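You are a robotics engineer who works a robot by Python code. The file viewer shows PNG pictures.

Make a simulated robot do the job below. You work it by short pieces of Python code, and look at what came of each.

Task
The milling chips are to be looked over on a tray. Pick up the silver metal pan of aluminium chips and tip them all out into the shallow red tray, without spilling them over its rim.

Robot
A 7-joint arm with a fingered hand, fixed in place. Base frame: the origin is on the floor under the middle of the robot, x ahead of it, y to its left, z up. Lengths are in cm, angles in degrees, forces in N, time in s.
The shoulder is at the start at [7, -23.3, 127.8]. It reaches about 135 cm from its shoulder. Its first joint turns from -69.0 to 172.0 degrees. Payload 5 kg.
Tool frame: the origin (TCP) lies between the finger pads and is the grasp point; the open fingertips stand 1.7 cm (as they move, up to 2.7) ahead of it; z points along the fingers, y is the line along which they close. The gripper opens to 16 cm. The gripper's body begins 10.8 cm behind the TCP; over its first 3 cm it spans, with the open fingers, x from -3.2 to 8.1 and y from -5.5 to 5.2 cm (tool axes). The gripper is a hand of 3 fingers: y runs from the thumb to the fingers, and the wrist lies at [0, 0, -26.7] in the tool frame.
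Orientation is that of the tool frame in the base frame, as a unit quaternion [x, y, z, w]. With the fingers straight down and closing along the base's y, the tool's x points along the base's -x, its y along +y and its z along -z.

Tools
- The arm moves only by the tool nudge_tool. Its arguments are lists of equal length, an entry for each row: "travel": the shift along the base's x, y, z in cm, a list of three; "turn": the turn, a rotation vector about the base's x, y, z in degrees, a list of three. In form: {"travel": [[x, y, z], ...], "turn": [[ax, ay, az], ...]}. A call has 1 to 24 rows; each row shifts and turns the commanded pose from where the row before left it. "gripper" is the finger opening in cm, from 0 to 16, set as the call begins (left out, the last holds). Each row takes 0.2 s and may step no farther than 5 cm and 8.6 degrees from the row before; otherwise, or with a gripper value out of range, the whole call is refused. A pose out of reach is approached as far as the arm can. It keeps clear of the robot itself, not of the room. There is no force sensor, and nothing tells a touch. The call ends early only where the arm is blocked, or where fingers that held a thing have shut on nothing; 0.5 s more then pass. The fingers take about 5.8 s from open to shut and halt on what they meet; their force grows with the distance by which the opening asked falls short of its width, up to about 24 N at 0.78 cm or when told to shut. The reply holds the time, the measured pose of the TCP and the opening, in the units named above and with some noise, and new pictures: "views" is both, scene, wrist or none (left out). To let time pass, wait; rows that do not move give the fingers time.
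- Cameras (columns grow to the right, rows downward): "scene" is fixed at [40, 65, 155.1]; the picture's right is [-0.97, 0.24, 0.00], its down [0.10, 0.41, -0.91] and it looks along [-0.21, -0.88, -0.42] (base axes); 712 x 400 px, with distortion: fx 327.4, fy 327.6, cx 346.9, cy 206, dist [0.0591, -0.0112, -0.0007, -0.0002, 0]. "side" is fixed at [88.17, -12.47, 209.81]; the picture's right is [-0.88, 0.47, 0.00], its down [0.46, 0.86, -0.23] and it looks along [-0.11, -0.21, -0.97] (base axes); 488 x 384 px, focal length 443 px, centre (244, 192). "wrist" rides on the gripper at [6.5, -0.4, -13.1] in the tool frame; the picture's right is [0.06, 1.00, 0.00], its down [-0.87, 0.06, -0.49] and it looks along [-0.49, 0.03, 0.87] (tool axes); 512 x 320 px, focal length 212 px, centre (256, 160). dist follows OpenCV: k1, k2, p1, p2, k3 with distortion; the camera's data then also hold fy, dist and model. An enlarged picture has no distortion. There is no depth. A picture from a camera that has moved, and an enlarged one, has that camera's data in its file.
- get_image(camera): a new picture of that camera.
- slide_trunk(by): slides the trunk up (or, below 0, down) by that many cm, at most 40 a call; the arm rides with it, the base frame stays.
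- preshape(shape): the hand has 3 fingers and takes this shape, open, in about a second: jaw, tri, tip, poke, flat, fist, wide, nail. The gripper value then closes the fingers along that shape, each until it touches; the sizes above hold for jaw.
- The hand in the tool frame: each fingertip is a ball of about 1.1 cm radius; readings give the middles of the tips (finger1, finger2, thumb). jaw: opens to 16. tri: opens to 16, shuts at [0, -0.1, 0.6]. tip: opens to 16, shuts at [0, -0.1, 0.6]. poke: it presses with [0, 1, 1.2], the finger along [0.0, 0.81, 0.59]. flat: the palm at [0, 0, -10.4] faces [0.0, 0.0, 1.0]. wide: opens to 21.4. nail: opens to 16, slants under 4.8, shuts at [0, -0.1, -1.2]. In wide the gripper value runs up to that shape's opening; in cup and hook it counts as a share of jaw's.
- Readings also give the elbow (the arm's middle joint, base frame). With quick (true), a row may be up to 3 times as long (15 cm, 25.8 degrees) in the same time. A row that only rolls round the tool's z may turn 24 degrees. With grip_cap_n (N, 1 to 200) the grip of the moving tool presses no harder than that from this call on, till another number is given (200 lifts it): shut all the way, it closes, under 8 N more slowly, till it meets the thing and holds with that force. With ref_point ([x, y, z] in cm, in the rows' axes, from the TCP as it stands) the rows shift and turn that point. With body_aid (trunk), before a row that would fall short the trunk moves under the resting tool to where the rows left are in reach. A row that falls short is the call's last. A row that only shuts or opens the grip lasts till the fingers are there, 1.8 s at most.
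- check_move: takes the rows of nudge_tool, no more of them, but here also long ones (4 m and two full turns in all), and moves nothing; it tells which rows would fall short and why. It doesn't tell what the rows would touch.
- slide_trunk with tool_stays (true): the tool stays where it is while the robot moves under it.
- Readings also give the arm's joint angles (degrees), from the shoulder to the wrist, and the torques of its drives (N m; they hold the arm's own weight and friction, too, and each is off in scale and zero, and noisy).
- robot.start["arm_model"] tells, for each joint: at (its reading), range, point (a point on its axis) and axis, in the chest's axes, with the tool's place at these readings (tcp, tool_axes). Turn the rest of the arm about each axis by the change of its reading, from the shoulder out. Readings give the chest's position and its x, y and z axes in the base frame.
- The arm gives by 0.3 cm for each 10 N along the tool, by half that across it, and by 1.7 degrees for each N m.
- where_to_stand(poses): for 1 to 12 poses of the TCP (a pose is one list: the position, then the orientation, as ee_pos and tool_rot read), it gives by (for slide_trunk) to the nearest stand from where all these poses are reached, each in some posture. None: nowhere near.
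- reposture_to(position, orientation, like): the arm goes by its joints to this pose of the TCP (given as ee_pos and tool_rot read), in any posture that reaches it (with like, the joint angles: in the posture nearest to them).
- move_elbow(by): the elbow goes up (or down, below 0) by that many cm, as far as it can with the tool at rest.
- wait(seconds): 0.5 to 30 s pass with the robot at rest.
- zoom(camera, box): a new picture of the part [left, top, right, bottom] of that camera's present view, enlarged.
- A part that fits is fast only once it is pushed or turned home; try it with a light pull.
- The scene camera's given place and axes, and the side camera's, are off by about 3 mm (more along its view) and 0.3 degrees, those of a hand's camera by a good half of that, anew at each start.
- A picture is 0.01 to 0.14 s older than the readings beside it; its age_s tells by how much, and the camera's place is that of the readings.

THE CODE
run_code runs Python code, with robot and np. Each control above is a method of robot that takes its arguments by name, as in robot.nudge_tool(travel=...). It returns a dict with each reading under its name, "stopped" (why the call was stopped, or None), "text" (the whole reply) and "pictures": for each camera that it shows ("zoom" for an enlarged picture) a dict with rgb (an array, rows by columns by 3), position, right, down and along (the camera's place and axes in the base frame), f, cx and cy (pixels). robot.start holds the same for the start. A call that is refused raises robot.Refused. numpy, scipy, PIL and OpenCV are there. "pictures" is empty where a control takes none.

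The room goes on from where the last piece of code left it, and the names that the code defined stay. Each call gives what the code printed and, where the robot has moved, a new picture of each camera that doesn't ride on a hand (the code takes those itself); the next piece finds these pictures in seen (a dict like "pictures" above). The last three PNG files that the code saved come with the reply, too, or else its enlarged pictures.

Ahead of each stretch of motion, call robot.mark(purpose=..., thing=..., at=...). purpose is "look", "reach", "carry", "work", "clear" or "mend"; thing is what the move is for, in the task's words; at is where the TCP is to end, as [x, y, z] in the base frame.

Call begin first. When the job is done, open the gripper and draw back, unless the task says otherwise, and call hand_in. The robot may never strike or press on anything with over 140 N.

Request:
begin()

```text
The code runs in /workdir/runs/start0.
t: 0.0
ee_pos: [69.23, 4.62, 130.9]
tool_rot: [0.0, 1.0, 0.0, 0.0]
width: 15.98
shape: jaw
fingertips: [[1.5, 8.99, 0.67], [-1.46, 8.97, 0.64], [0.0, -9.27, 0.52]]
joint angles: [134.4, 14.1, -105.3, 94.8, -83.7, 42.2, 77.1]
joint torques: [43.83, 1.58, 6.4, -7.15, -0.25, -0.22, -0.26]
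elbow: [47.07, -33.57, 165.49]
trunk travel left (down, up): [-66.8, 27.2]
chest position: [0.58, -0.3, 127.68]
chest axes: [[1.0, 0.0004, -0.0043], [-0.0004, 1.0, 0.0021], [0.0043, -0.0021, 1.0]]
at 0 s; pictures: scene, side
```

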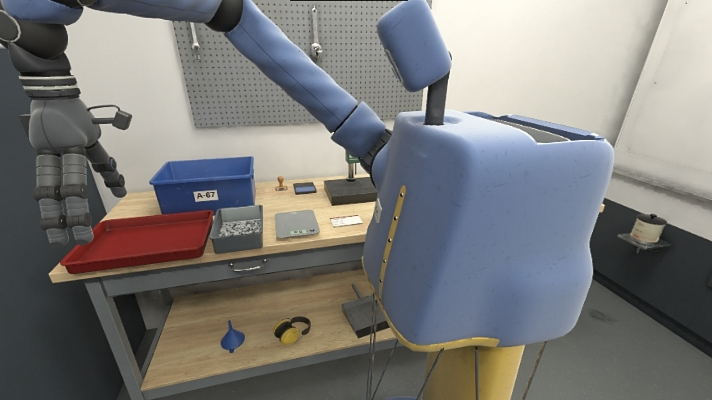

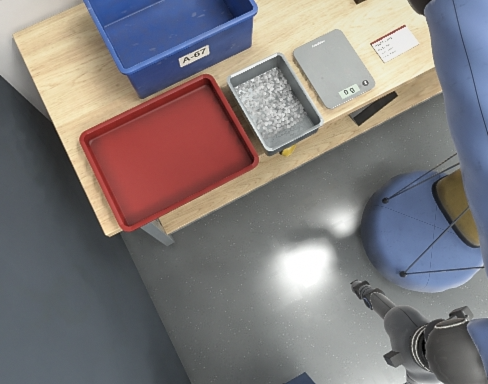

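```python
import pprint
from PIL import Image
s=robot.start
for k,v in s.items():
    if k!='pictures': print(k, v if k!='text' else '')
for k,v in s['pictures'].items():
    print(k,{a:b for a,b in v.items() if a!='rgb'})
z1=robot.zoom(camera='side',box=[215,40,335,165])
z2=robot.zoom(camera='scene',box=[190,185,290,265])
z3=robot.zoom(camera='side',box=[60,40,340,250])
for z in (z1,z2,z3):
    print({a:(b if a!='rgb' else b.shape) for a,b in z['pictures']['zoom'].items()})
```

```text
stopped None
text 
t 0.0
ee_pos [69.23, 4.62, 130.9]
tool_rot [0.0, 1.0, 0.0, 0.0]
width 15.98
shape jaw
fingertips [[1.5, 8.99, 0.67], [-1.46, 8.97, 0.64], [0.0, -9.27, 0.52]]
joint angles [134.4, 14.1, -105.3, 94.8, -83.7, 42.2, 77.1]
joint torques [43.83, 1.58, 6.4, -7.15, -0.25, -0.22, -0.26]
elbow [47.07, -33.57, 165.49]
trunk travel left (down, up) [-66.8, 27.2]
chest position [0.58, -0.3, 127.68]
chest axes [[1.0, 0.0004, -0.0043], [-0.0004, 1.0, 0.0021], [0.0043, -0.0021, 1.0]]
arm_model {'at': [134.4, 14.07, -105.34, 94.79, -83.69, 42.18, 77.11], 'range': [[-66.0, 170.0], [-23.0, 147.0], [-147.0, 147.0], [2.0, 144.0], [-84.0, 84.0], [-115.0, 115.0], [-172.0, 172.0]], 'point': [[6.45, -14.26, 0.11], [6.45, -23.05, 0.13], [18.08, -27.12, 11.62], [46.53, -33.1, 38.35], [61.7, 6.68, 37.41], [67.93, 5.25, 30.48], [67.97, 5.23, 24.98]], 'axis': [[0.0, -1.0, 0.0021], [0.7028, -0.0015, -0.7114], [0.6901, -0.2417, 0.6822], [-0.632, 0.2581, 0.7307], [0.7171, -0.1628, 0.6777], [0.2226, 0.9749, -0.0014], [0.0078, -0.0032, -1.0]], 'slides': [False, False, False, False, False, False, False], 'tcp': [68.14, 5.16, 3.81], 'tool_axes': [[-1.0, -0.0004, -0.0078], [-0.0004, 1.0, -0.0032], [0.0078, -0.0032, -1.0]]}
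scene {'position': array([ 40. ,  65. , 155.1]), 'right': array([-0.9718,  0.2357,  0.    ]), 'down': array([ 0.099 ,  0.4082, -0.9075]), 'along': array([-0.2139, -0.8819, -0.42  ]), 'f': 327.4, 'cx': 346.9, 'cy': 206.0, 'fy': 327.6, 'dist': array([ 0.0591, -0.0112, -0.0007, -0.0002,  0.    ]), 'model': 'radial', 'age_s': 0.045}
wrist {'position': array([ 62.61,   4.25, 144.04]), 'right': array([-6.30e-02,  9.98e-01, -1.00e-04]), 'down': array([0.8691, 0.0548, 0.4916]), 'along': array([ 0.4906,  0.0309, -0.8709]), 'f': 212.4, 'cx': 256.0, 'cy': 160.0, 'age_s': 0.028}
side {'position': array([ 88.17, -12.47, 209.81]), 'right': array([-0.8825,  0.4704,  0.    ]), 'down': array([ 0.4574,  0.8581, -0.2334]), 'along': array([-0.1098, -0.206 , -0.9724]), 'f': 442.7, 'cx': 244.0, 'cy': 192.0, 'age_s': 0.042}
{'position': array([ 88.17, -12.47, 209.81]), 'right': array([-0.8825,  0.4704,  0.    ]), 'down': array([ 0.4574,  0.8581, -0.2334]), 'along': array([-0.1098, -0.206 , -0.9724]), 'f': 1359.9, 'cx': 148.8, 'cy': 466.9, 'age_s': 0.042, 'rgb': (384, 488, 3)}
{'position': array([ 40. ,  65. , 155.1]), 'right': array([-0.9718,  0.2357,  0.    ]), 'down': array([ 0.099 ,  0.4082, -0.9075]), 'along': array([-0.2139, -0.8819, -0.42  ]), 'f': 1633.3, 'cx': 883.6, 'cy': 104.3, 'age_s': 0.045, 'rgb': (398, 712, 3)}
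{'position': array([ 88.17, -12.47, 209.81]), 'right': array([-0.8825,  0.4704,  0.    ]), 'down': array([ 0.4574,  0.8581, -0.2334]), 'along': array([-0.1098, -0.206 , -0.9724]), 'f': 771.5, 'cx': 320.7, 'cy': 273.9, 'age_s': 0.042, 'rgb': (384, 488, 3)}
at 0 s; pictures: 002_zoom.png, 003_zoom.png, 004_zoom.png
```

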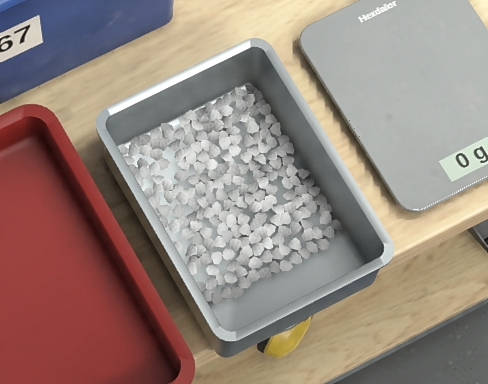

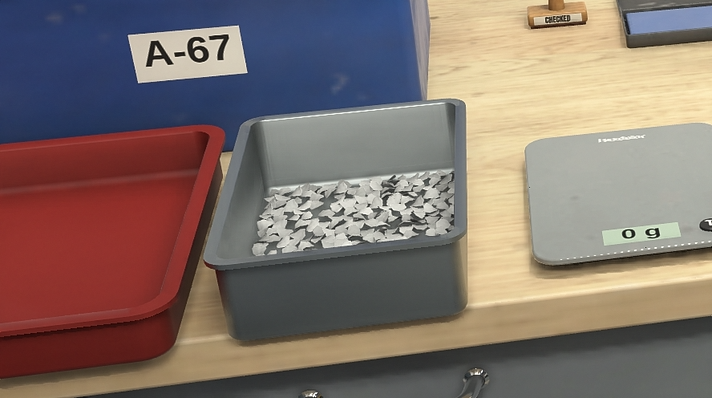

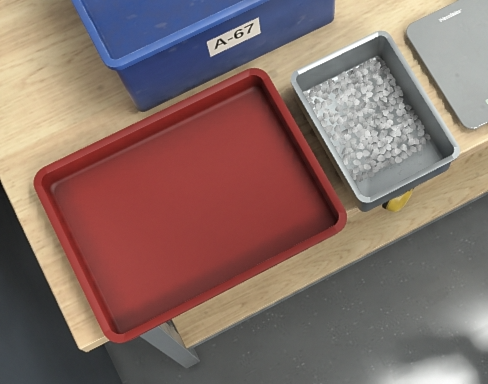

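```python
import cv2
from scipy.spatial.transform import Rotation as Rot
def ray(c,u,v):
    if 'dist' in c:
        K=np.array([[c['f'],0,c['cx']],[0,c['fy'],c['cy']],[0,0,1.]])
        x,y=cv2.undistortPoints(np.array([[[u,v]]],float),K,np.array(c['dist']))[0,0]
    else:
        x=(u-c['cx'])/c['f'];y=(v-c['cy'])/c['f']
    d=c['along']+x*c['right']+y*c['down']
    return np.array(c['position'],float),d/np.linalg.norm(d)
def tri(*rs):
    A=np.zeros((3,3));b=np.zeros(3)
    for p,d in rs:
        M=np.eye(3)-np.outer(d,d);A+=M;b+=M@p
    X=np.linalg.solve(A,b)
    return X,[round(np.linalg.norm(np.cross(X-p,d)),2) for p,d in rs]
def onz(c,u,v,z):
    p,d=ray(c,u,v);return p+d*(z-p[2])/d[2]
def proj(c,X):
    X=np.atleast_2d(X)-c['position']
    x=X@c['right']/(X@c['along']);y=X@c['down']/(X@c['along'])
    if 'dist' in c:
        k1,k2,p1,p2,k3=c['dist'];r=x*x+y*y;q=1+k1*r+k2*r*r+k3*r**3
        x,y=x*q+2*p1*x*y+p2*(r+2*x*x),y*q+p1*(r+2*y*y)+2*p2*x*y
    return np.c_[c['cx']+c['f']*x,c['cy']+c.get('fy',c['f'])*y]
def save(c,name,k=2):
    im=Image.fromarray(c['rgb']);im.resize((im.width*k,im.height*k),Image.LANCZOS).save(name)
Z1=z1['pictures']['zoom'];Z2=z2['pictures']['zoom'];Z3=z3['pictures']['zoom']
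Z4=robot.zoom(camera='scene',box=[40,145,280,295])['pictures']['zoom']
save(Z1,'a.png',3);save(Z2,'b.png',2);save(Z4,'c.png',2)
```

```text
at 0 s; pictures: a.png, b.png, c.png
```

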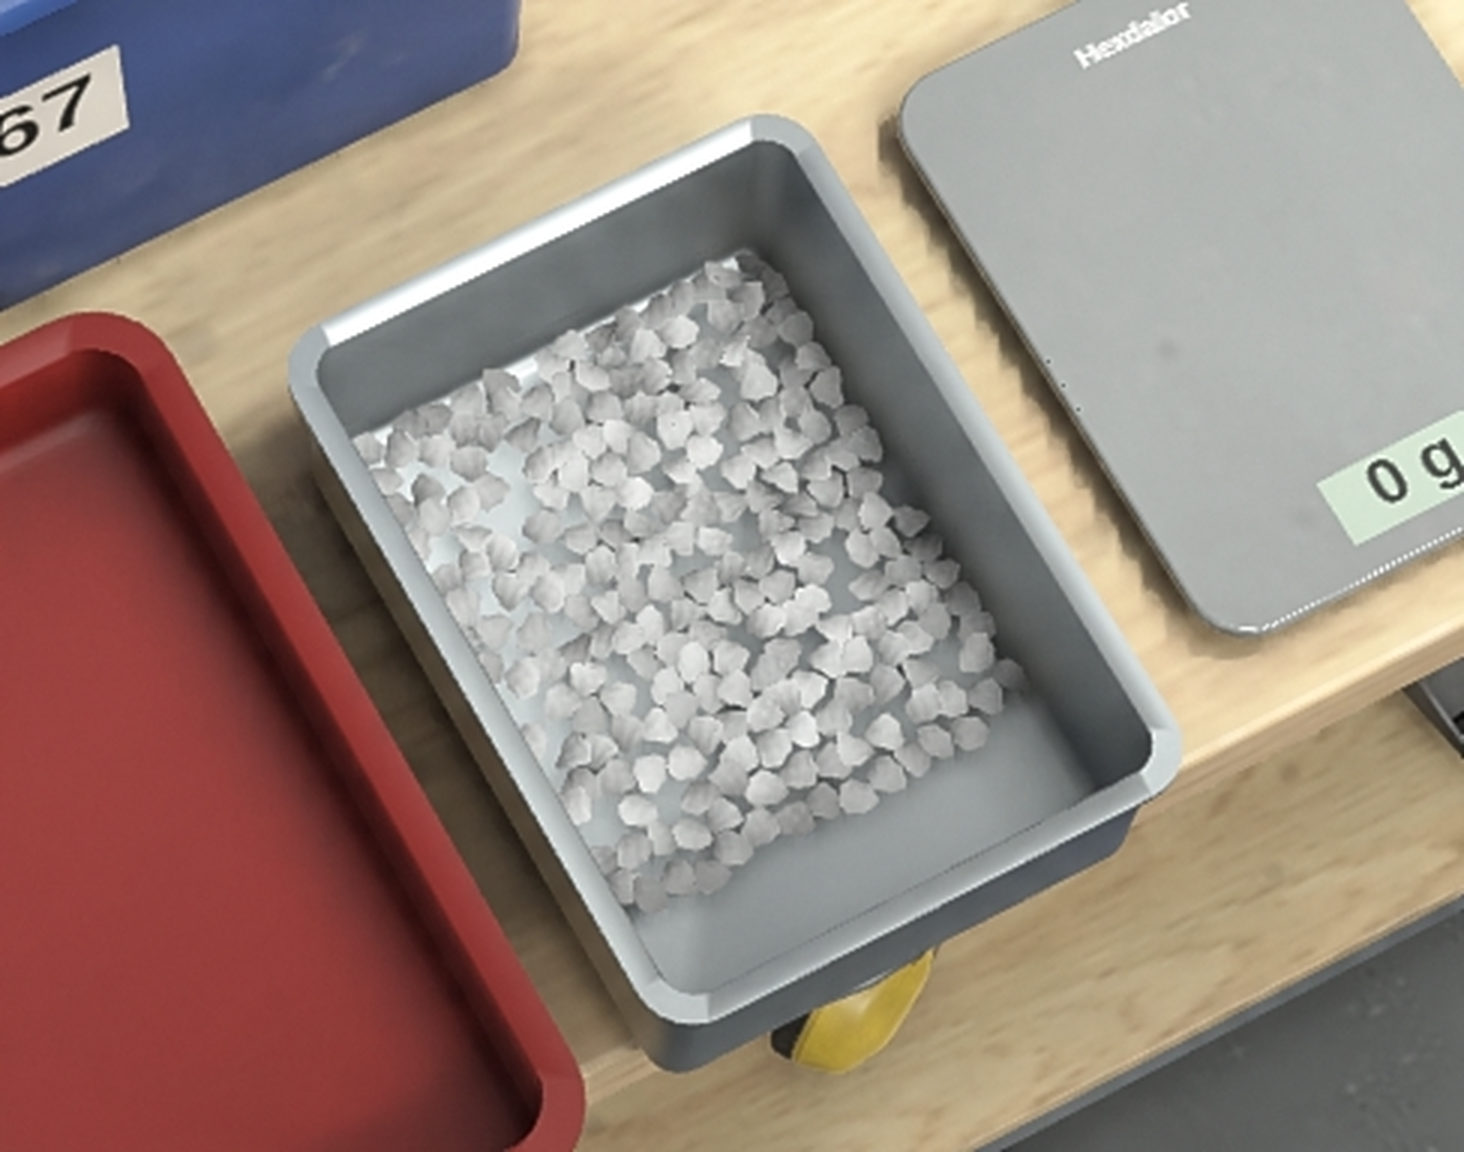

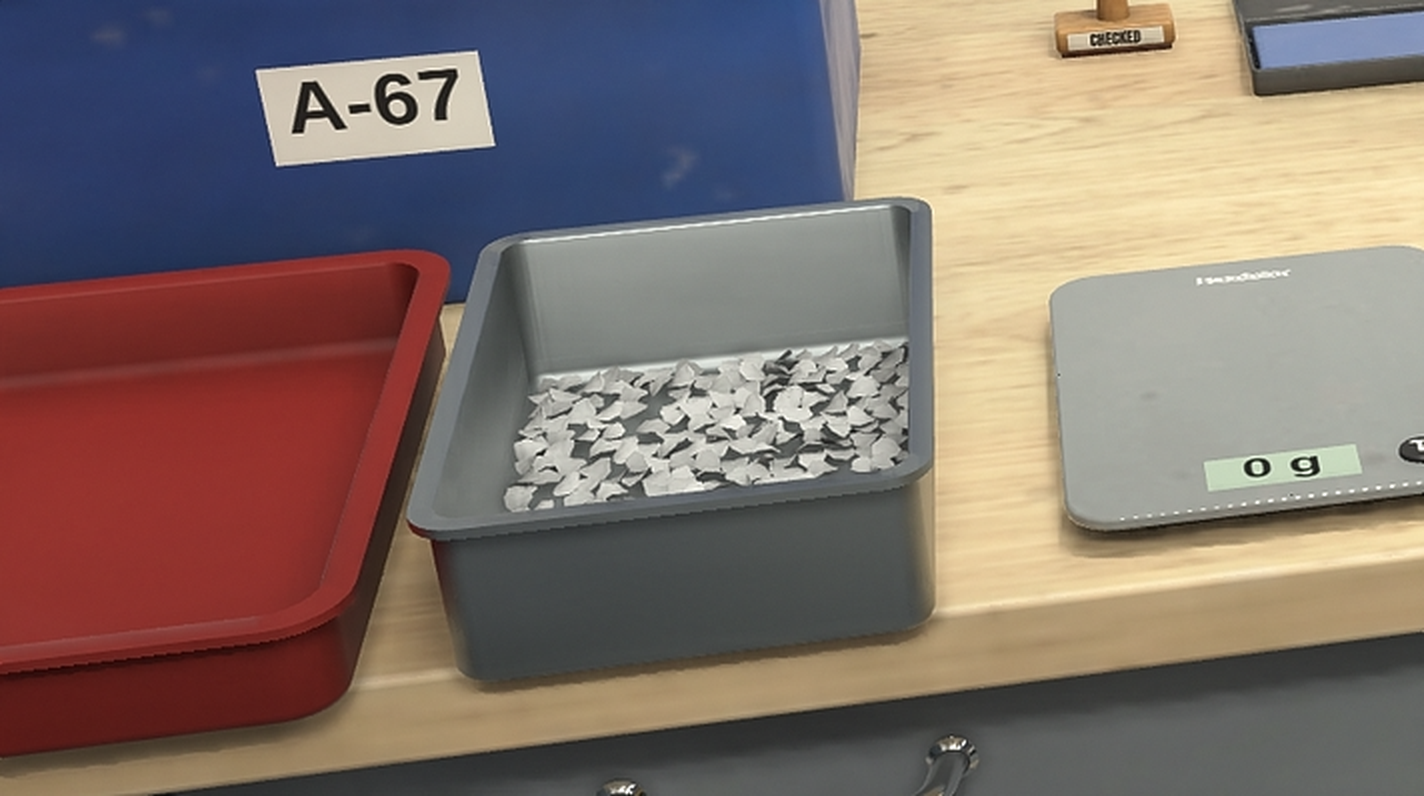

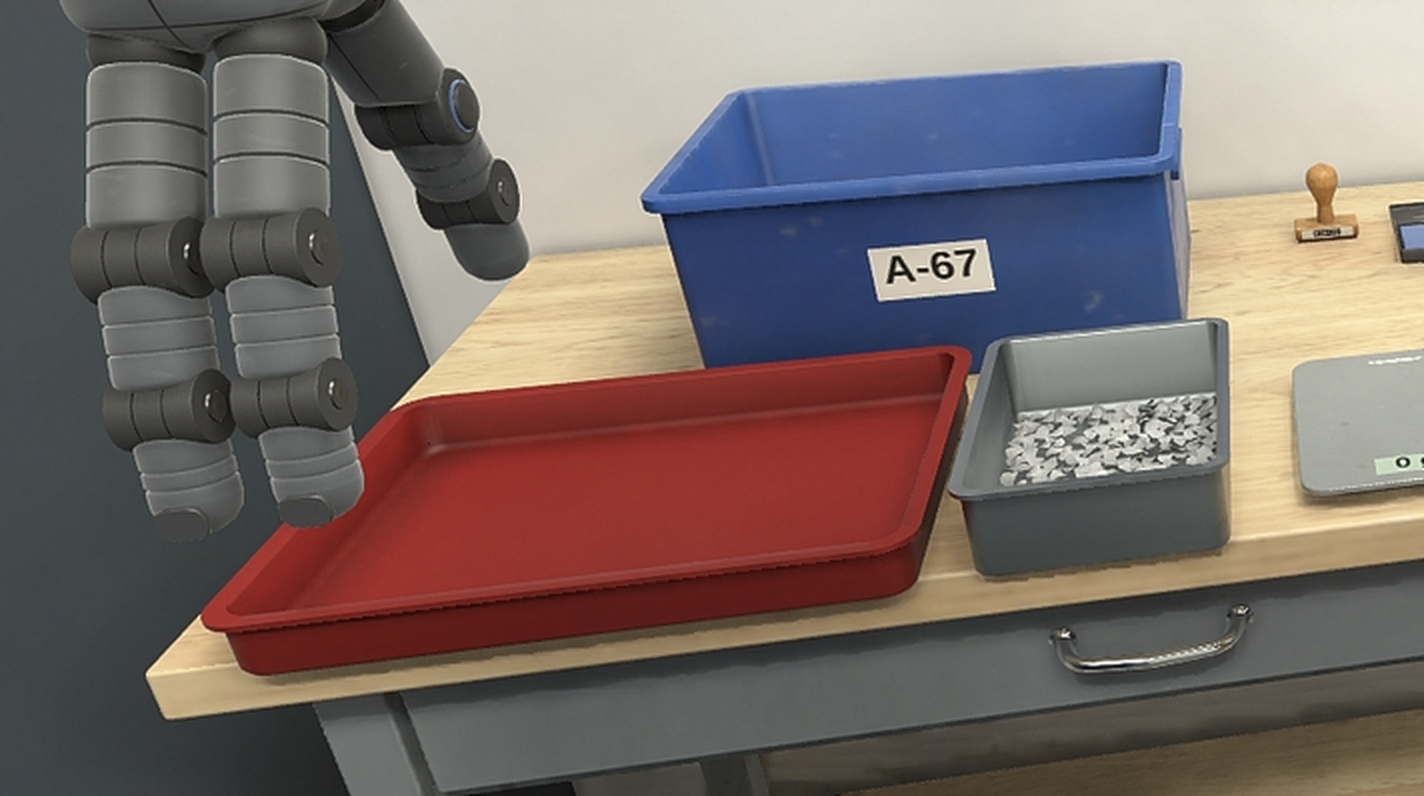

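```python
def inter(a,b,c,d):
    l1=np.cross([*a,1],[*b,1]);l2=np.cross([*c,1],[*d,1]);p=np.cross(l1,l2);return p[:2]/p[2]
def corners(far,right,near,left,k):
    return [ (inter(*x,*y)+0.5)/k-0.5 for x,y in ((far,left),(far,right),(near,right),(near,left))]
A=corners(((320,325),(752,120)),((812,135),(1175,730)),((1150,795),(708,1020)),((640,1005),(292,395)),3)
B=corners(((520,233),(895,197)),((932,210),(933,460)),((900,478),(450,532)),((408,515),(482,250)),2)
np.set_printoptions(precision=2,suppress=True)
PAN=[]
for a,b in zip(A,B):
    X,e=tri(ray(Z1,*a),ray(Z2,*b));print('pan',X,e);PAN.append(X)
PAN=np.array(PAN)
print([np.linalg.norm(PAN[i]-PAN[(i+1)%4]) for i in range(4)])
# label corners
print('label',tri(ray(Z1,118/3,46/3),ray(Z2,478/2,51/2)),tri(ray(Z1,129/3,127/3),ray(Z2,495/2,146/2)))
print('scale disp',tri(ray(Z1,1317/3,484/3),ray(Z2,1204/2,460/2)),tri(ray(Z1,1356/3,545/3),ray(Z2,1208/2,491/2)))
Z5=robot.zoom(camera='side',box=[0,0,320,250])['pictures']['zoom']
save(Z3,'a.png',3);save(Z5,'b.png',3)
W=robot.get_image(camera='wrist')['pictures']['wrist'];save(W,'c.png',2)
```

```text
pan [ 63.89 -68.78  95.84] [np.float64(0.75), np.float64(0.75)]
pan [ 45.52 -68.6   95.88] [np.float64(0.76), np.float64(0.76)]
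pan [ 45.68 -43.41  95.86] [np.float64(0.69), np.float64(0.69)]
pan [ 64.02 -43.49  95.74] [np.float64(0.65), np.float64(0.65)]
[np.float64(18.376297319245474), np.float64(25.188504098102037), np.float64(18.337046967284316), np.float64(25.290997164762086)]
label (array([ 64.26, -77.14, 100.99]), [np.float64(0.75), np.float64(0.75)]) (array([ 64.27, -77.18,  96.43]), [np.float64(0.75), np.float64(0.75)])
scale disp (array([ 35.55, -51.34,  90.76]), [np.float64(0.7), np.float64(0.7)]) (array([ 35.55, -48.96,  90.69]), [np.float64(0.65), np.float64(0.65)])
at 0 s; pictures: a.png, b.png, c.png
```

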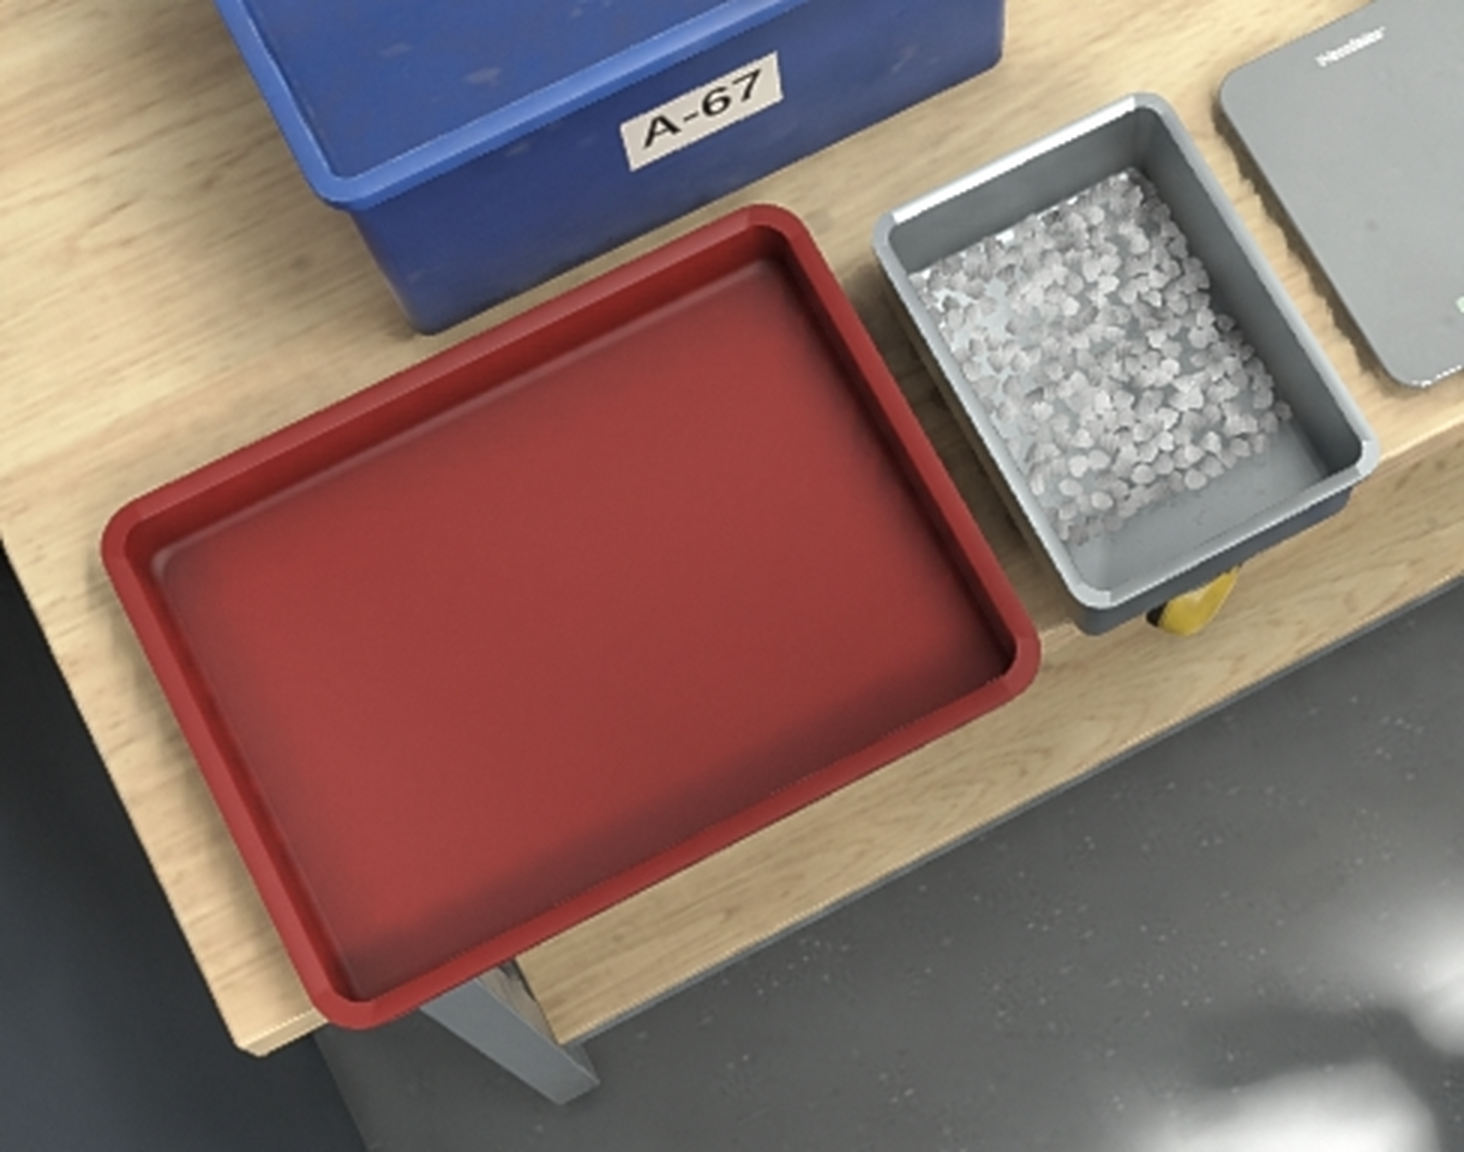

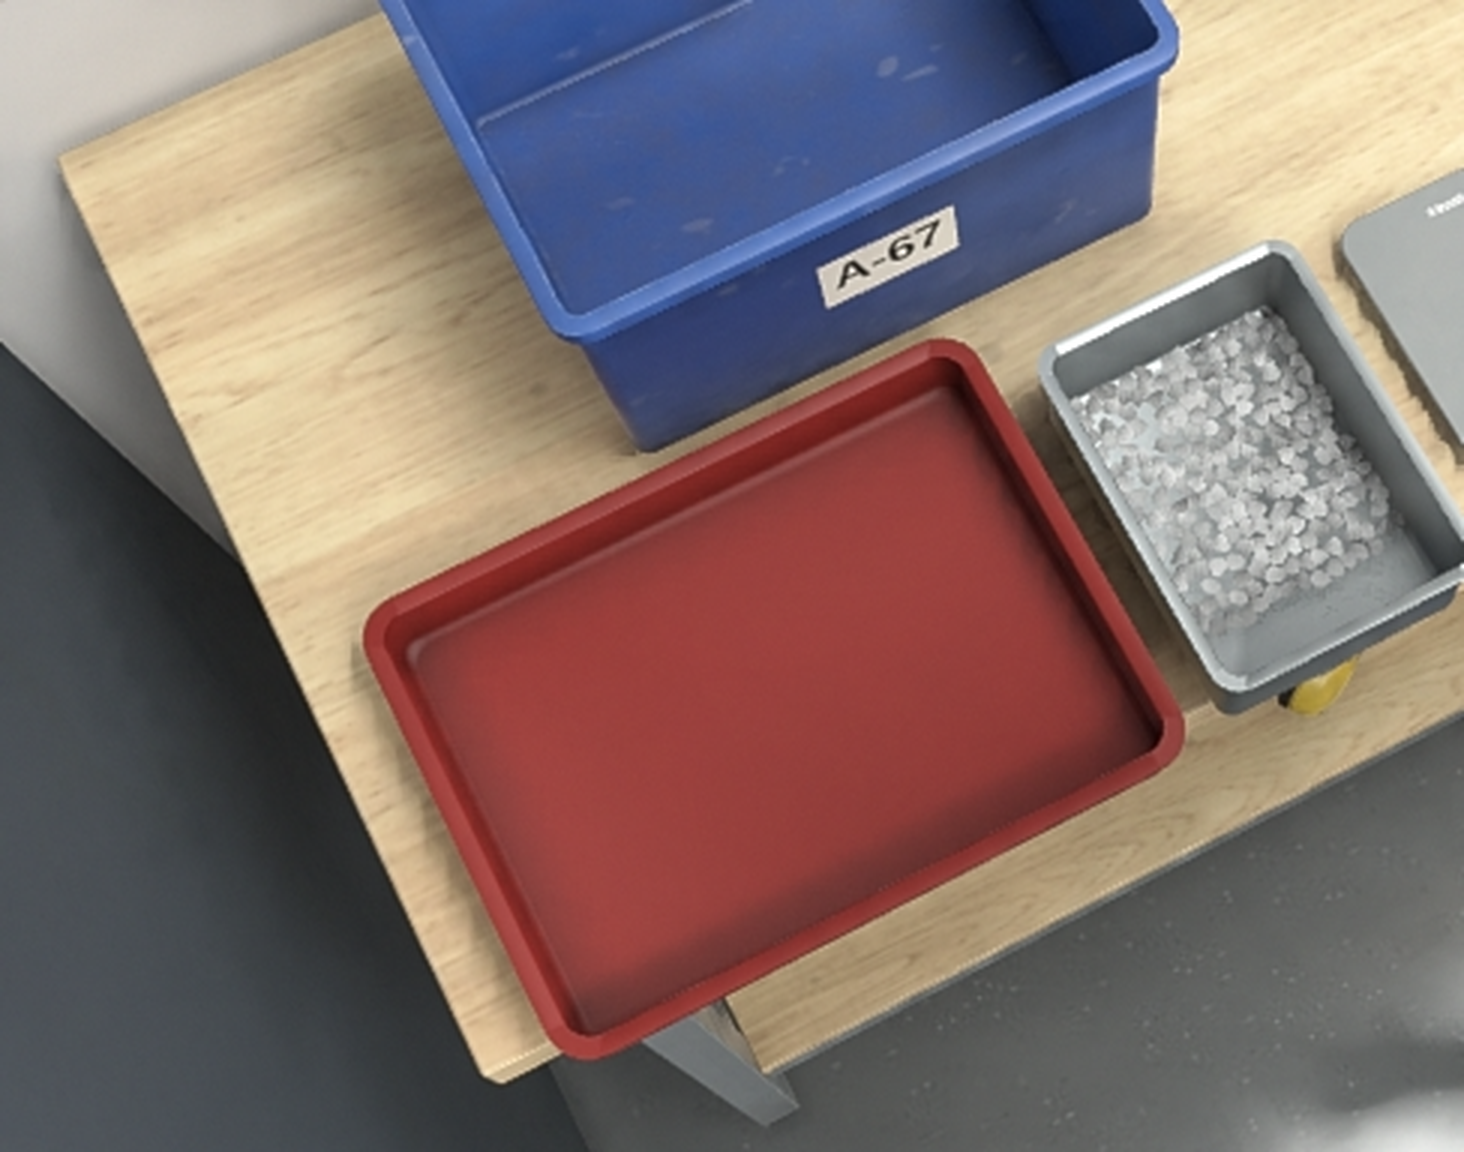

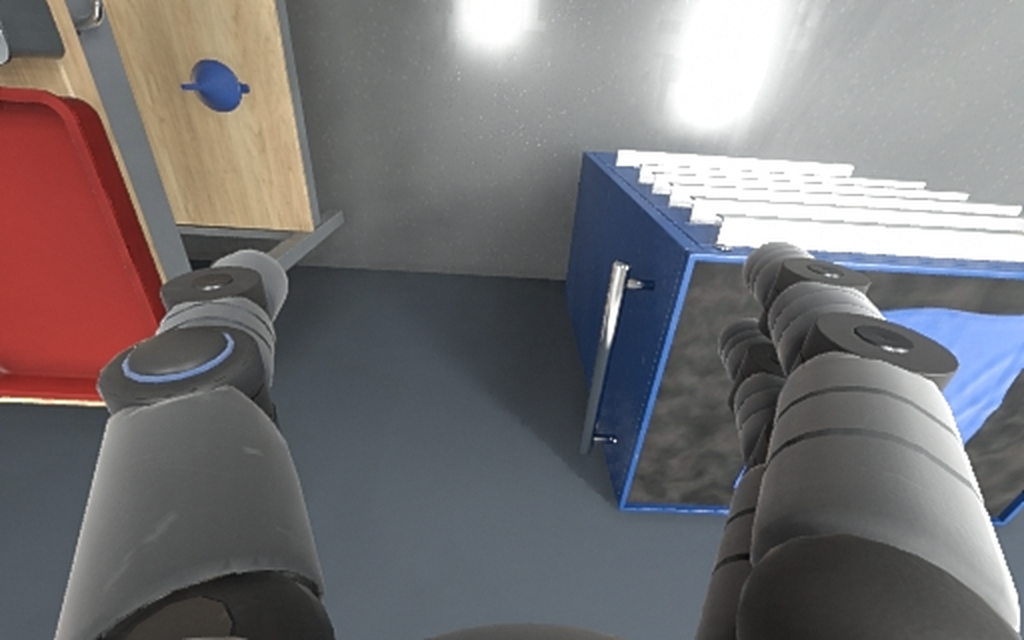

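```python
A=corners(((135,503),(745,207)),((805,222),(1035,630)),((1015,698),(385,1025)),((312,1002),(105,565)),3)
B=corners(((430,399),(935,346)),((971,362),(922,530)),((870,552),(240,624)),((205,610),(385,415)),2)
TRAY=[]
for a,b in zip(A,B):
    X,e=tri(ray(Z3,*a),ray(Z4,*b));print('tray',X,e);TRAY.append(X)
TRAY=np.array(TRAY)
print('bench corner',tri(ray(Z3,236/3,1044/3),ray(Z4,146/2,674/2)))
print('bench far corner',tri(ray(Z5,60/3,158/3),ray(Z4,535/2,256/2)))
print('bin FL',tri(ray(Z5,572/3,335/3),ray(Z4,645/2,200/2)))
print('bin FR',tri(ray(Z5,1176/3,50/3),ray(Z4,1175/2,160/2)))
print('bin bottom',onz(Z5,640/3,452/3,88),onz(Z5,1150/3,212/3,88))
print('pan bottom near left',tri(ray(Z1,680/3,1072/3),ray(Z2,490/2,682/2)))
print('pan bottom near right',tri(ray(Z1,1105/3,860/3),ray(Z2,905/2,630/2)))
for z in (87.5,88,88.5):
  print('edge',z,onz(Z1,1190/3,765/3,z),onz(Z1,1460/3,630/3,z),onz(Z2,940/2,612/2,z),onz(Z2,1420/2,555/2,z))
print('wall floor',onz(W,300/2,266/2,0),onz(W,560/2,280/2,0))
print('cabinet',onz(W,566/2,310/2,0))
Z6=robot.zoom(camera='side',box=[255,105,335,165])['pictures']['zoom']
Z7=robot.zoom(camera='scene',box=[205,200,270,258])['pictures']['zoom']
save(Z6,'a.png',2);save(Z7,'b.png',2)
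```

```text
tray [108.12 -73.98  93.11] [np.float64(0.67), np.float64(0.67)]
tray [ 65.93 -74.08  93.35] [np.float64(0.78), np.float64(0.78)]
tray [ 66.07 -42.13  93.24] [np.float64(0.7), np.float64(0.7)]
tray [107.84 -41.97  93.63] [np.float64(0.84), np.float64(0.84)]
bench corner (array([113.26, -45.9 ,  88.55]), [np.float64(0.74), np.float64(0.74)])
bench far corner (array([ 112.93, -116.29,   88.43]), [np.float64(1.01), np.float64(1.01)])
bin FL (array([ 88.13, -76.42, 106.94]), [np.float64(0.64), np.float64(0.64)])
bin FR (array([ 48.94, -77.07, 106.35]), [np.float64(1.1), np.float64(1.1)])
bin bottom [ 88.36 -78.08  88.  ] [ 50.77 -77.83  88.  ]
pan bottom near left (array([ 62.36, -44.31,  88.81]), [np.float64(0.83), np.float64(0.83)])
pan bottom near right (array([ 47.37, -43.98,  89.09]), [np.float64(0.67), np.float64(0.67)])
edge 87.5 [ 43.49 -45.66  87.5 ] [ 33.43 -45.57  87.5 ] [ 45.64 -48.22  87.5 ] [ 26.89 -48.1   87.5 ]
edge 88 [ 43.67 -45.52  88.  ] [ 33.65 -45.44  88.  ] [ 45.6  -47.39  88.  ] [ 26.99 -47.26  88.  ]
edge 88.5 [ 43.86 -45.38  88.5 ] [ 33.88 -45.3   88.5 ] [ 45.56 -46.55  88.5 ] [ 27.08 -46.42  88.5 ]
wall floor [126.13 -68.92   0.  ] [125.69  26.     0.  ]
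cabinet [138.04  29.79   0.  ]
at 0 s; pictures: a.png, b.png
```

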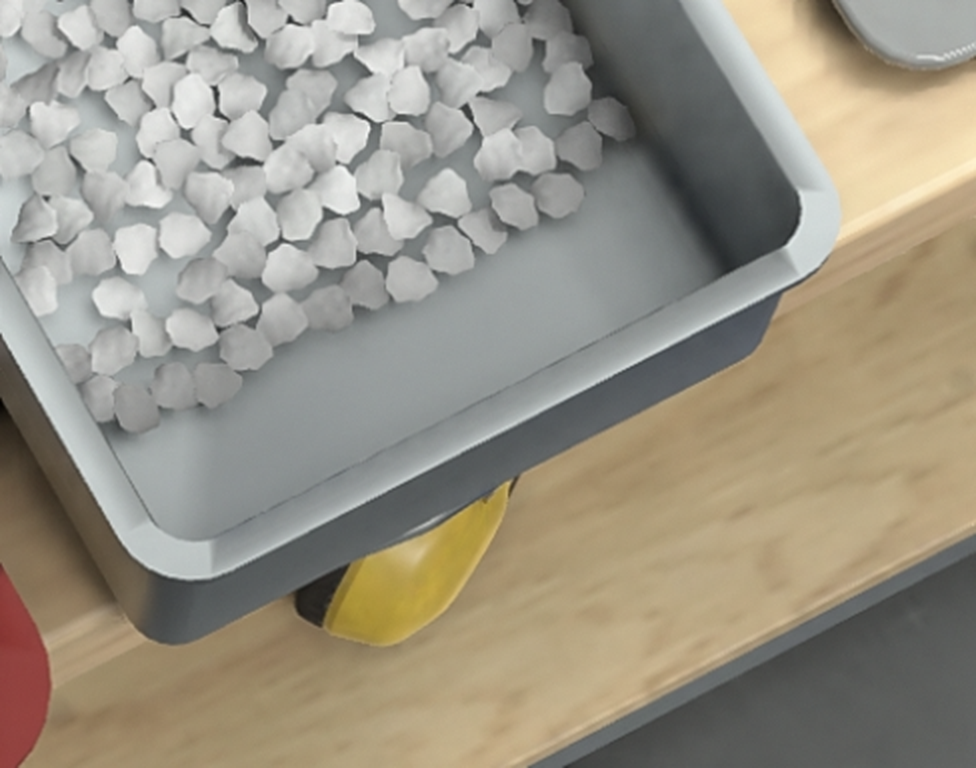

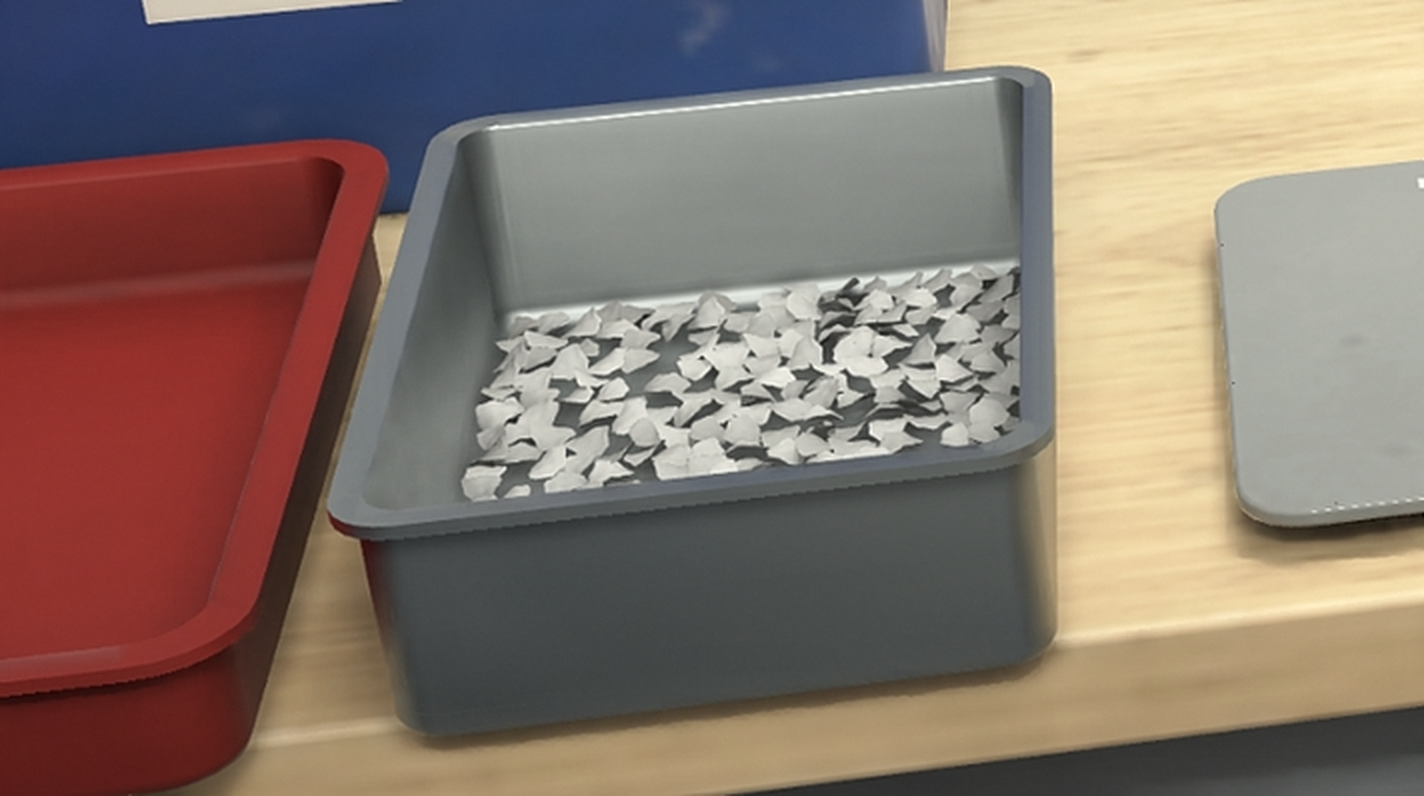

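```python
H1=robot.zoom(camera='scene',box=[0,70,160,255])['pictures']['zoom']
H2=robot.zoom(camera='side',box=[340,270,488,384])['pictures']['zoom']
save(H1,'a.png',2);save(H2,'b.png',2)
R0=Rot.from_quat(s['tool_rot']);p0=np.array(s['ee_pos'])
tips=p0+R0.apply(s['fingertips'])
print(tips);print(proj(H1,tips)*2,proj(H2,tips)*2,proj(Z4,tips)*2,proj(W,tips)*2)
```

```text
[[ 67.73  13.61 130.23]
 [ 70.69  13.59 130.26]
 [ 69.23  -4.65 130.38]]
[[455.49 708.36]
 [356.58 717.51]
 [599.84 514.49]] [[558.43 744.25]
 [460.52 802.65]
 [133.11 124.89]] [[306.34 475.67]
 [186.55 486.76]
 [481.17 240.87]] [[770.41 267.68]
 [742.35 339.86]
 [246.37 278.59]]
at 0 s; pictures: a.png, b.png
```

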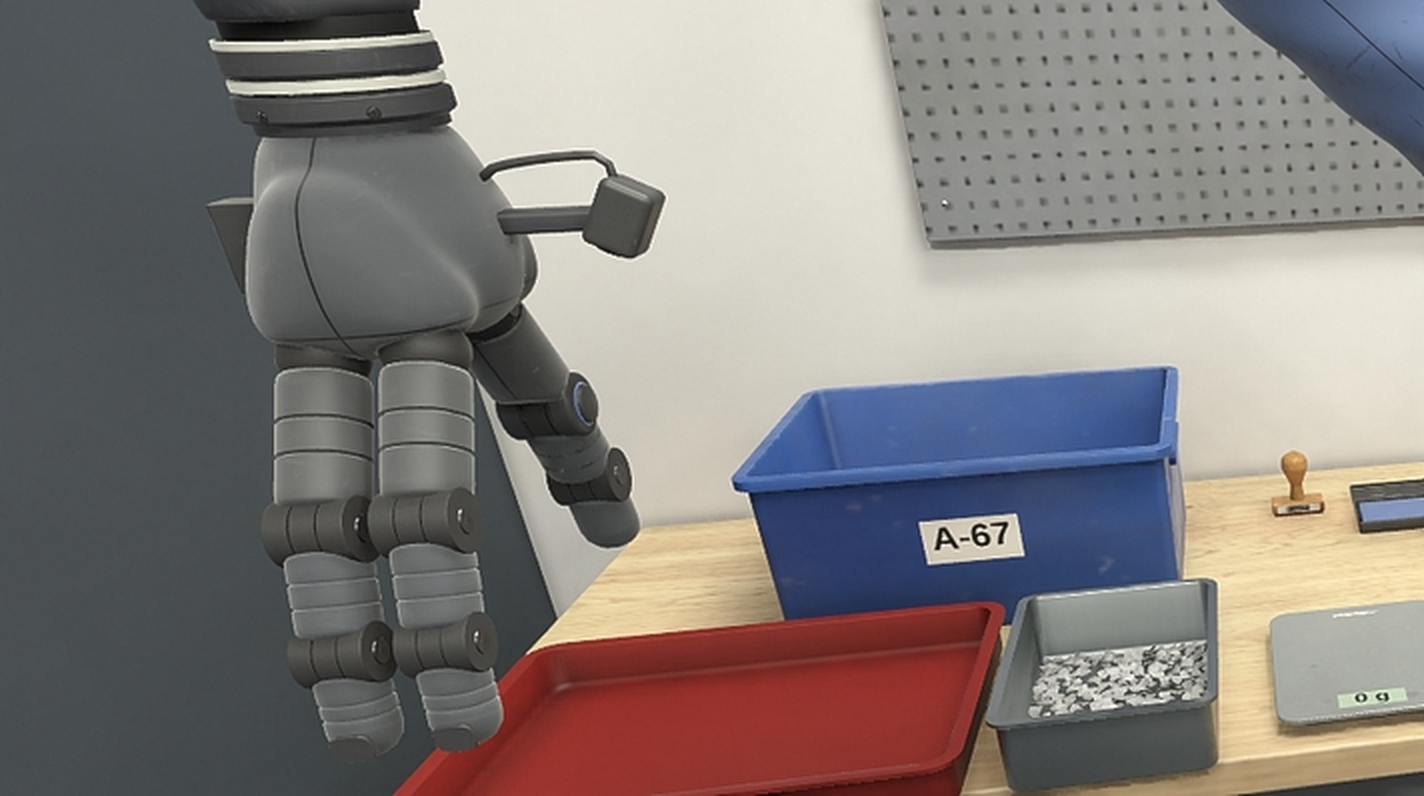

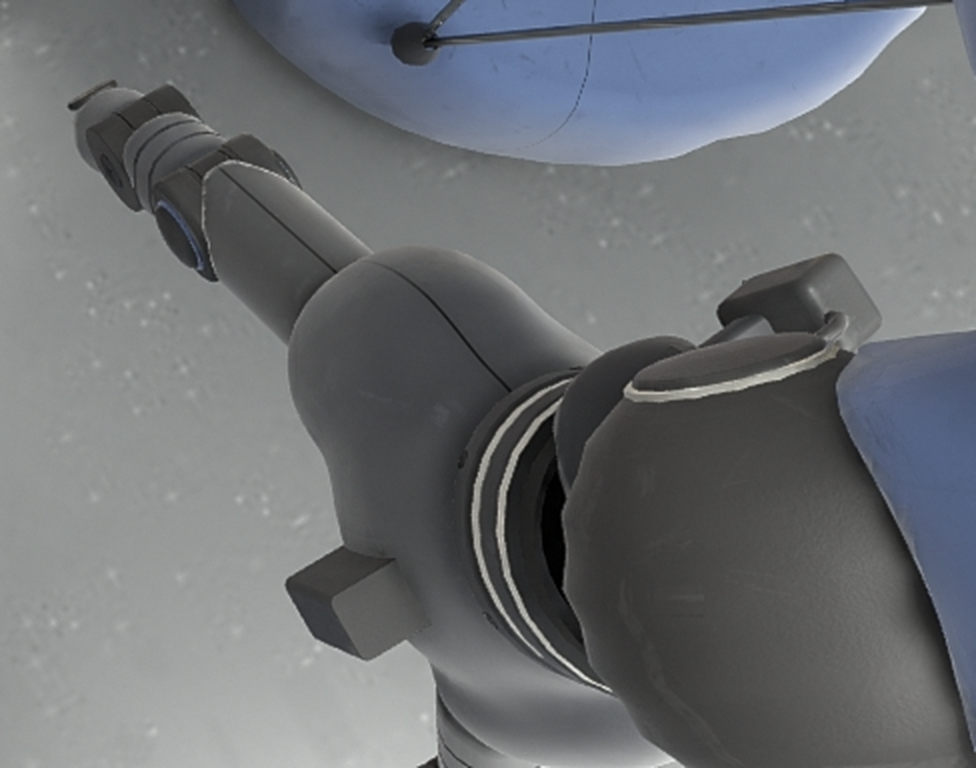

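```python
for n,a,b in (('pip',(464,518),(882,338)),('dip',(481,637),(826,271)),('tm',(586,402),(180,355)),('ti',(620,472),(210,283))):
    X,e=tri(ray(H1,a[0]/2,a[1]/2),ray(W,b[0]/2,b[1]/2));print(n,R0.inv().apply(X-p0),e)
am=s['arm_model']
def fk(q,chest=None,axes=None):
    chest=np.array(s['chest position'] if chest is None else chest);CA=np.array(s['chest axes'] if axes is None else axes).T
    R=np.eye(3);t=np.zeros(3);pts=[]
    for i in range(7):
        a=np.array(am['axis'][i]);a/=np.linalg.norm(a);p=np.array(am['point'][i])
        pts.append(chest+CA@(R@p+t))
        Ri=Rot.from_rotvec(a*np.radians(q[i]-am['at'][i])).as_matrix()
        t=R@(p-Ri@p)+t;R=R@Ri
    return chest+CA@(R@np.array(am['tcp'])+t),Rot.from_matrix(CA@R@np.array(am['tool_axes']).T),np.array(pts)
print(fk(s['joint angles']))
def rv(v): return Rot.from_rotvec(np.radians(v))
def rows(poses,start):
    T=[];U=[];p,R=start
    for p2,R2 in poses:
        T.append((np.array(p2)-p).round(3).tolist());U.append(np.degrees((R2*R.inv()).as_rotvec()).round(3).tolist());p,R=np.array(p2),R2
    return dict(travel=T,turn=U)
Rg=rv([-15,0,0])*R0
print(Rg.apply([0,0,1]))
Ry=rv([0,0,-90])*Rg
poses=[([54.8,-43,102],Rg),([54.8,-44.5,92],Rg),([54.8,-44.5,101],Rg),([100,-58,101],Ry),([105,-58,110],rv([0,-45,0])*Ry),([90,-58,116],rv([0,-90,0])*Ry),([78,-58,113],rv([0,-130,0])*Ry)]
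print(robot.check_move(**rows(poses,(p0,R0)))['text'])
print(robot.where_to_stand(poses=[list(p)+R.as_quat().tolist() for p,R in poses])['text'])
```

```text
pip [ 2.73  7.32 -5.74] [np.float64(0.2), np.float64(0.2)]
dip [ 2.67  8.74 -1.89] [np.float64(0.22), np.float64(0.22)]
tm [ 1.33 -7.23 -5.43] [np.float64(0.32), np.float64(0.32)]
ti [ 1.08 -9.09 -1.53] [np.float64(0.29), np.float64(0.29)]
(array([ 68.71,   4.88, 131.24]), Rotation.from_matrix(array([[-1., -0.,  0.],
                            [-0.,  1., -0.],
                            [-0., -0., -1.]])), array([[  7.04, -14.56, 127.73],
       [  7.04, -23.35, 127.73],
       [ 18.72, -27.45, 139.16],
       [ 47.28, -33.49, 165.76],
       [ 62.42,   6.3 , 164.87],
       [ 68.63,   4.89, 157.91],
       [ 68.64,   4.89, 152.41]]))
[ 0.   -0.26 -0.97]
would fall short: row 4, 5 (row 4: joint 3, 5 at its end (1 is at the shoulder); short by 10.9 cm and 20.0 degrees; another posture of the arm reaches the last pose; with body_aid the robot looks for a place from which the rows are in reach)
fingertips at the last pose, as now bent (base frame): [[74.7, -56.4, 121.6], [74.7, -59.4, 121.6], [82.2, -57.9, 105.0]]
by: None
at 0 s; pictures: scene, side
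```

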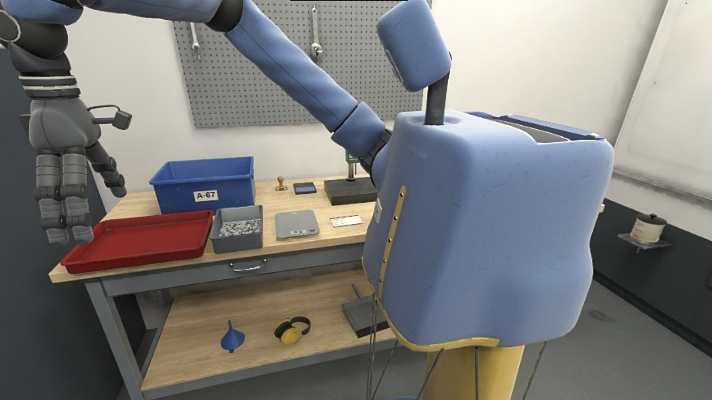

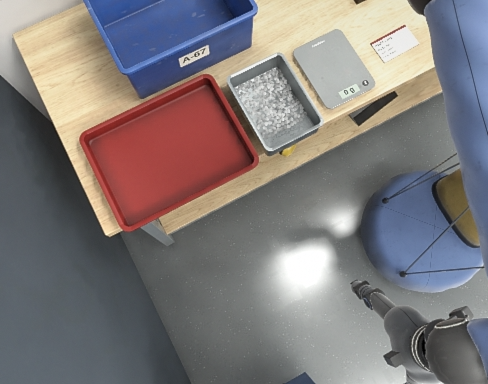

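```python
alpha=4
Rg=rv([-alpha,0,0])*R0
G=np.array([54.8,-44.6,91.4]);LIP0=np.array([54.75,-68.7,95.85])
def panpose(lip,yaw,th,G=None,Rg_=None):
    G=globals()['G'] if G is None else G;Rg_=Rg if Rg_ is None else Rg_
    Q=rv([0,0,yaw])*rv([th,0,0])
    return (np.array(lip)+Q.apply(G-LIP0),Q*Rg_)
for yaw in (-90,-100,-110,-120):
    poses=[(G+[0,0.7,10],Rg),(G,Rg),(G+[0,0,8],Rg),panpose([62,-66,104],yaw/2,0),panpose([74,-58,103],yaw,10)]
    for th,x,z in ((25,78,101),(40,81,98.5),(50,82,97),(60,83,95.5),(70,84,94.5),(80,85,94),(90,86,93.5),(100,87,93.5),(110,88,93.5),(120,89,94),(135,91,96)):
        poses.append(panpose([x,-58,z],yaw,th))
    poses+= [panpose([88,-58,98],yaw,100),panpose([83,-58,101],yaw,60),panpose([74,-58,104],yaw,10),panpose([62,-66,104],yaw/2,0),(G+[0,0,8],Rg),(G,Rg)]
    r=robot.check_move(**rows(poses,(p0,R0)));print(yaw,r['text'])
print(r.keys())
Z8=robot.zoom(camera='scene',box=[250,0,480,240])['pictures']['zoom'];save(Z8,'a.png',2)
```

```text
-90 every row is in reach
fingertips at the last pose, as now bent (base frame): [[53.2, -35.6, 90.2], [56.2, -35.5, 90.2], [54.7, -53.7, 91.7]]
-100 every row is in reach
fingertips at the last pose, as now bent (base frame): [[53.2, -35.6, 90.2], [56.2, -35.5, 90.2], [54.7, -53.7, 91.7]]
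-110 every row is in reach
fingertips at the last pose, as now bent (base frame): [[53.2, -35.5, 90.2], [56.2, -35.5, 90.2], [54.7, -53.7, 91.6]]
-120 would fall short: row 19, 20, 21, 22 (row 19: joint 6 at its end (1 is at the shoulder); short by 1.6 cm and 6.0 degrees; another posture of the arm reaches the last pose; with body_aid the robot looks for a place from which the rows are in reach)
fingertips at the last pose, as now bent (base frame): [[53.2, -35.5, 90.2], [56.2, -35.5, 90.2], [54.7, -53.7, 91.7]]
dict_keys(['stopped', 'text', 'would fall short', 'fingertips at the last pose, as now bent (base frame)', 'pictures'])
at 0 s; pictures: scene, side, a.png
```

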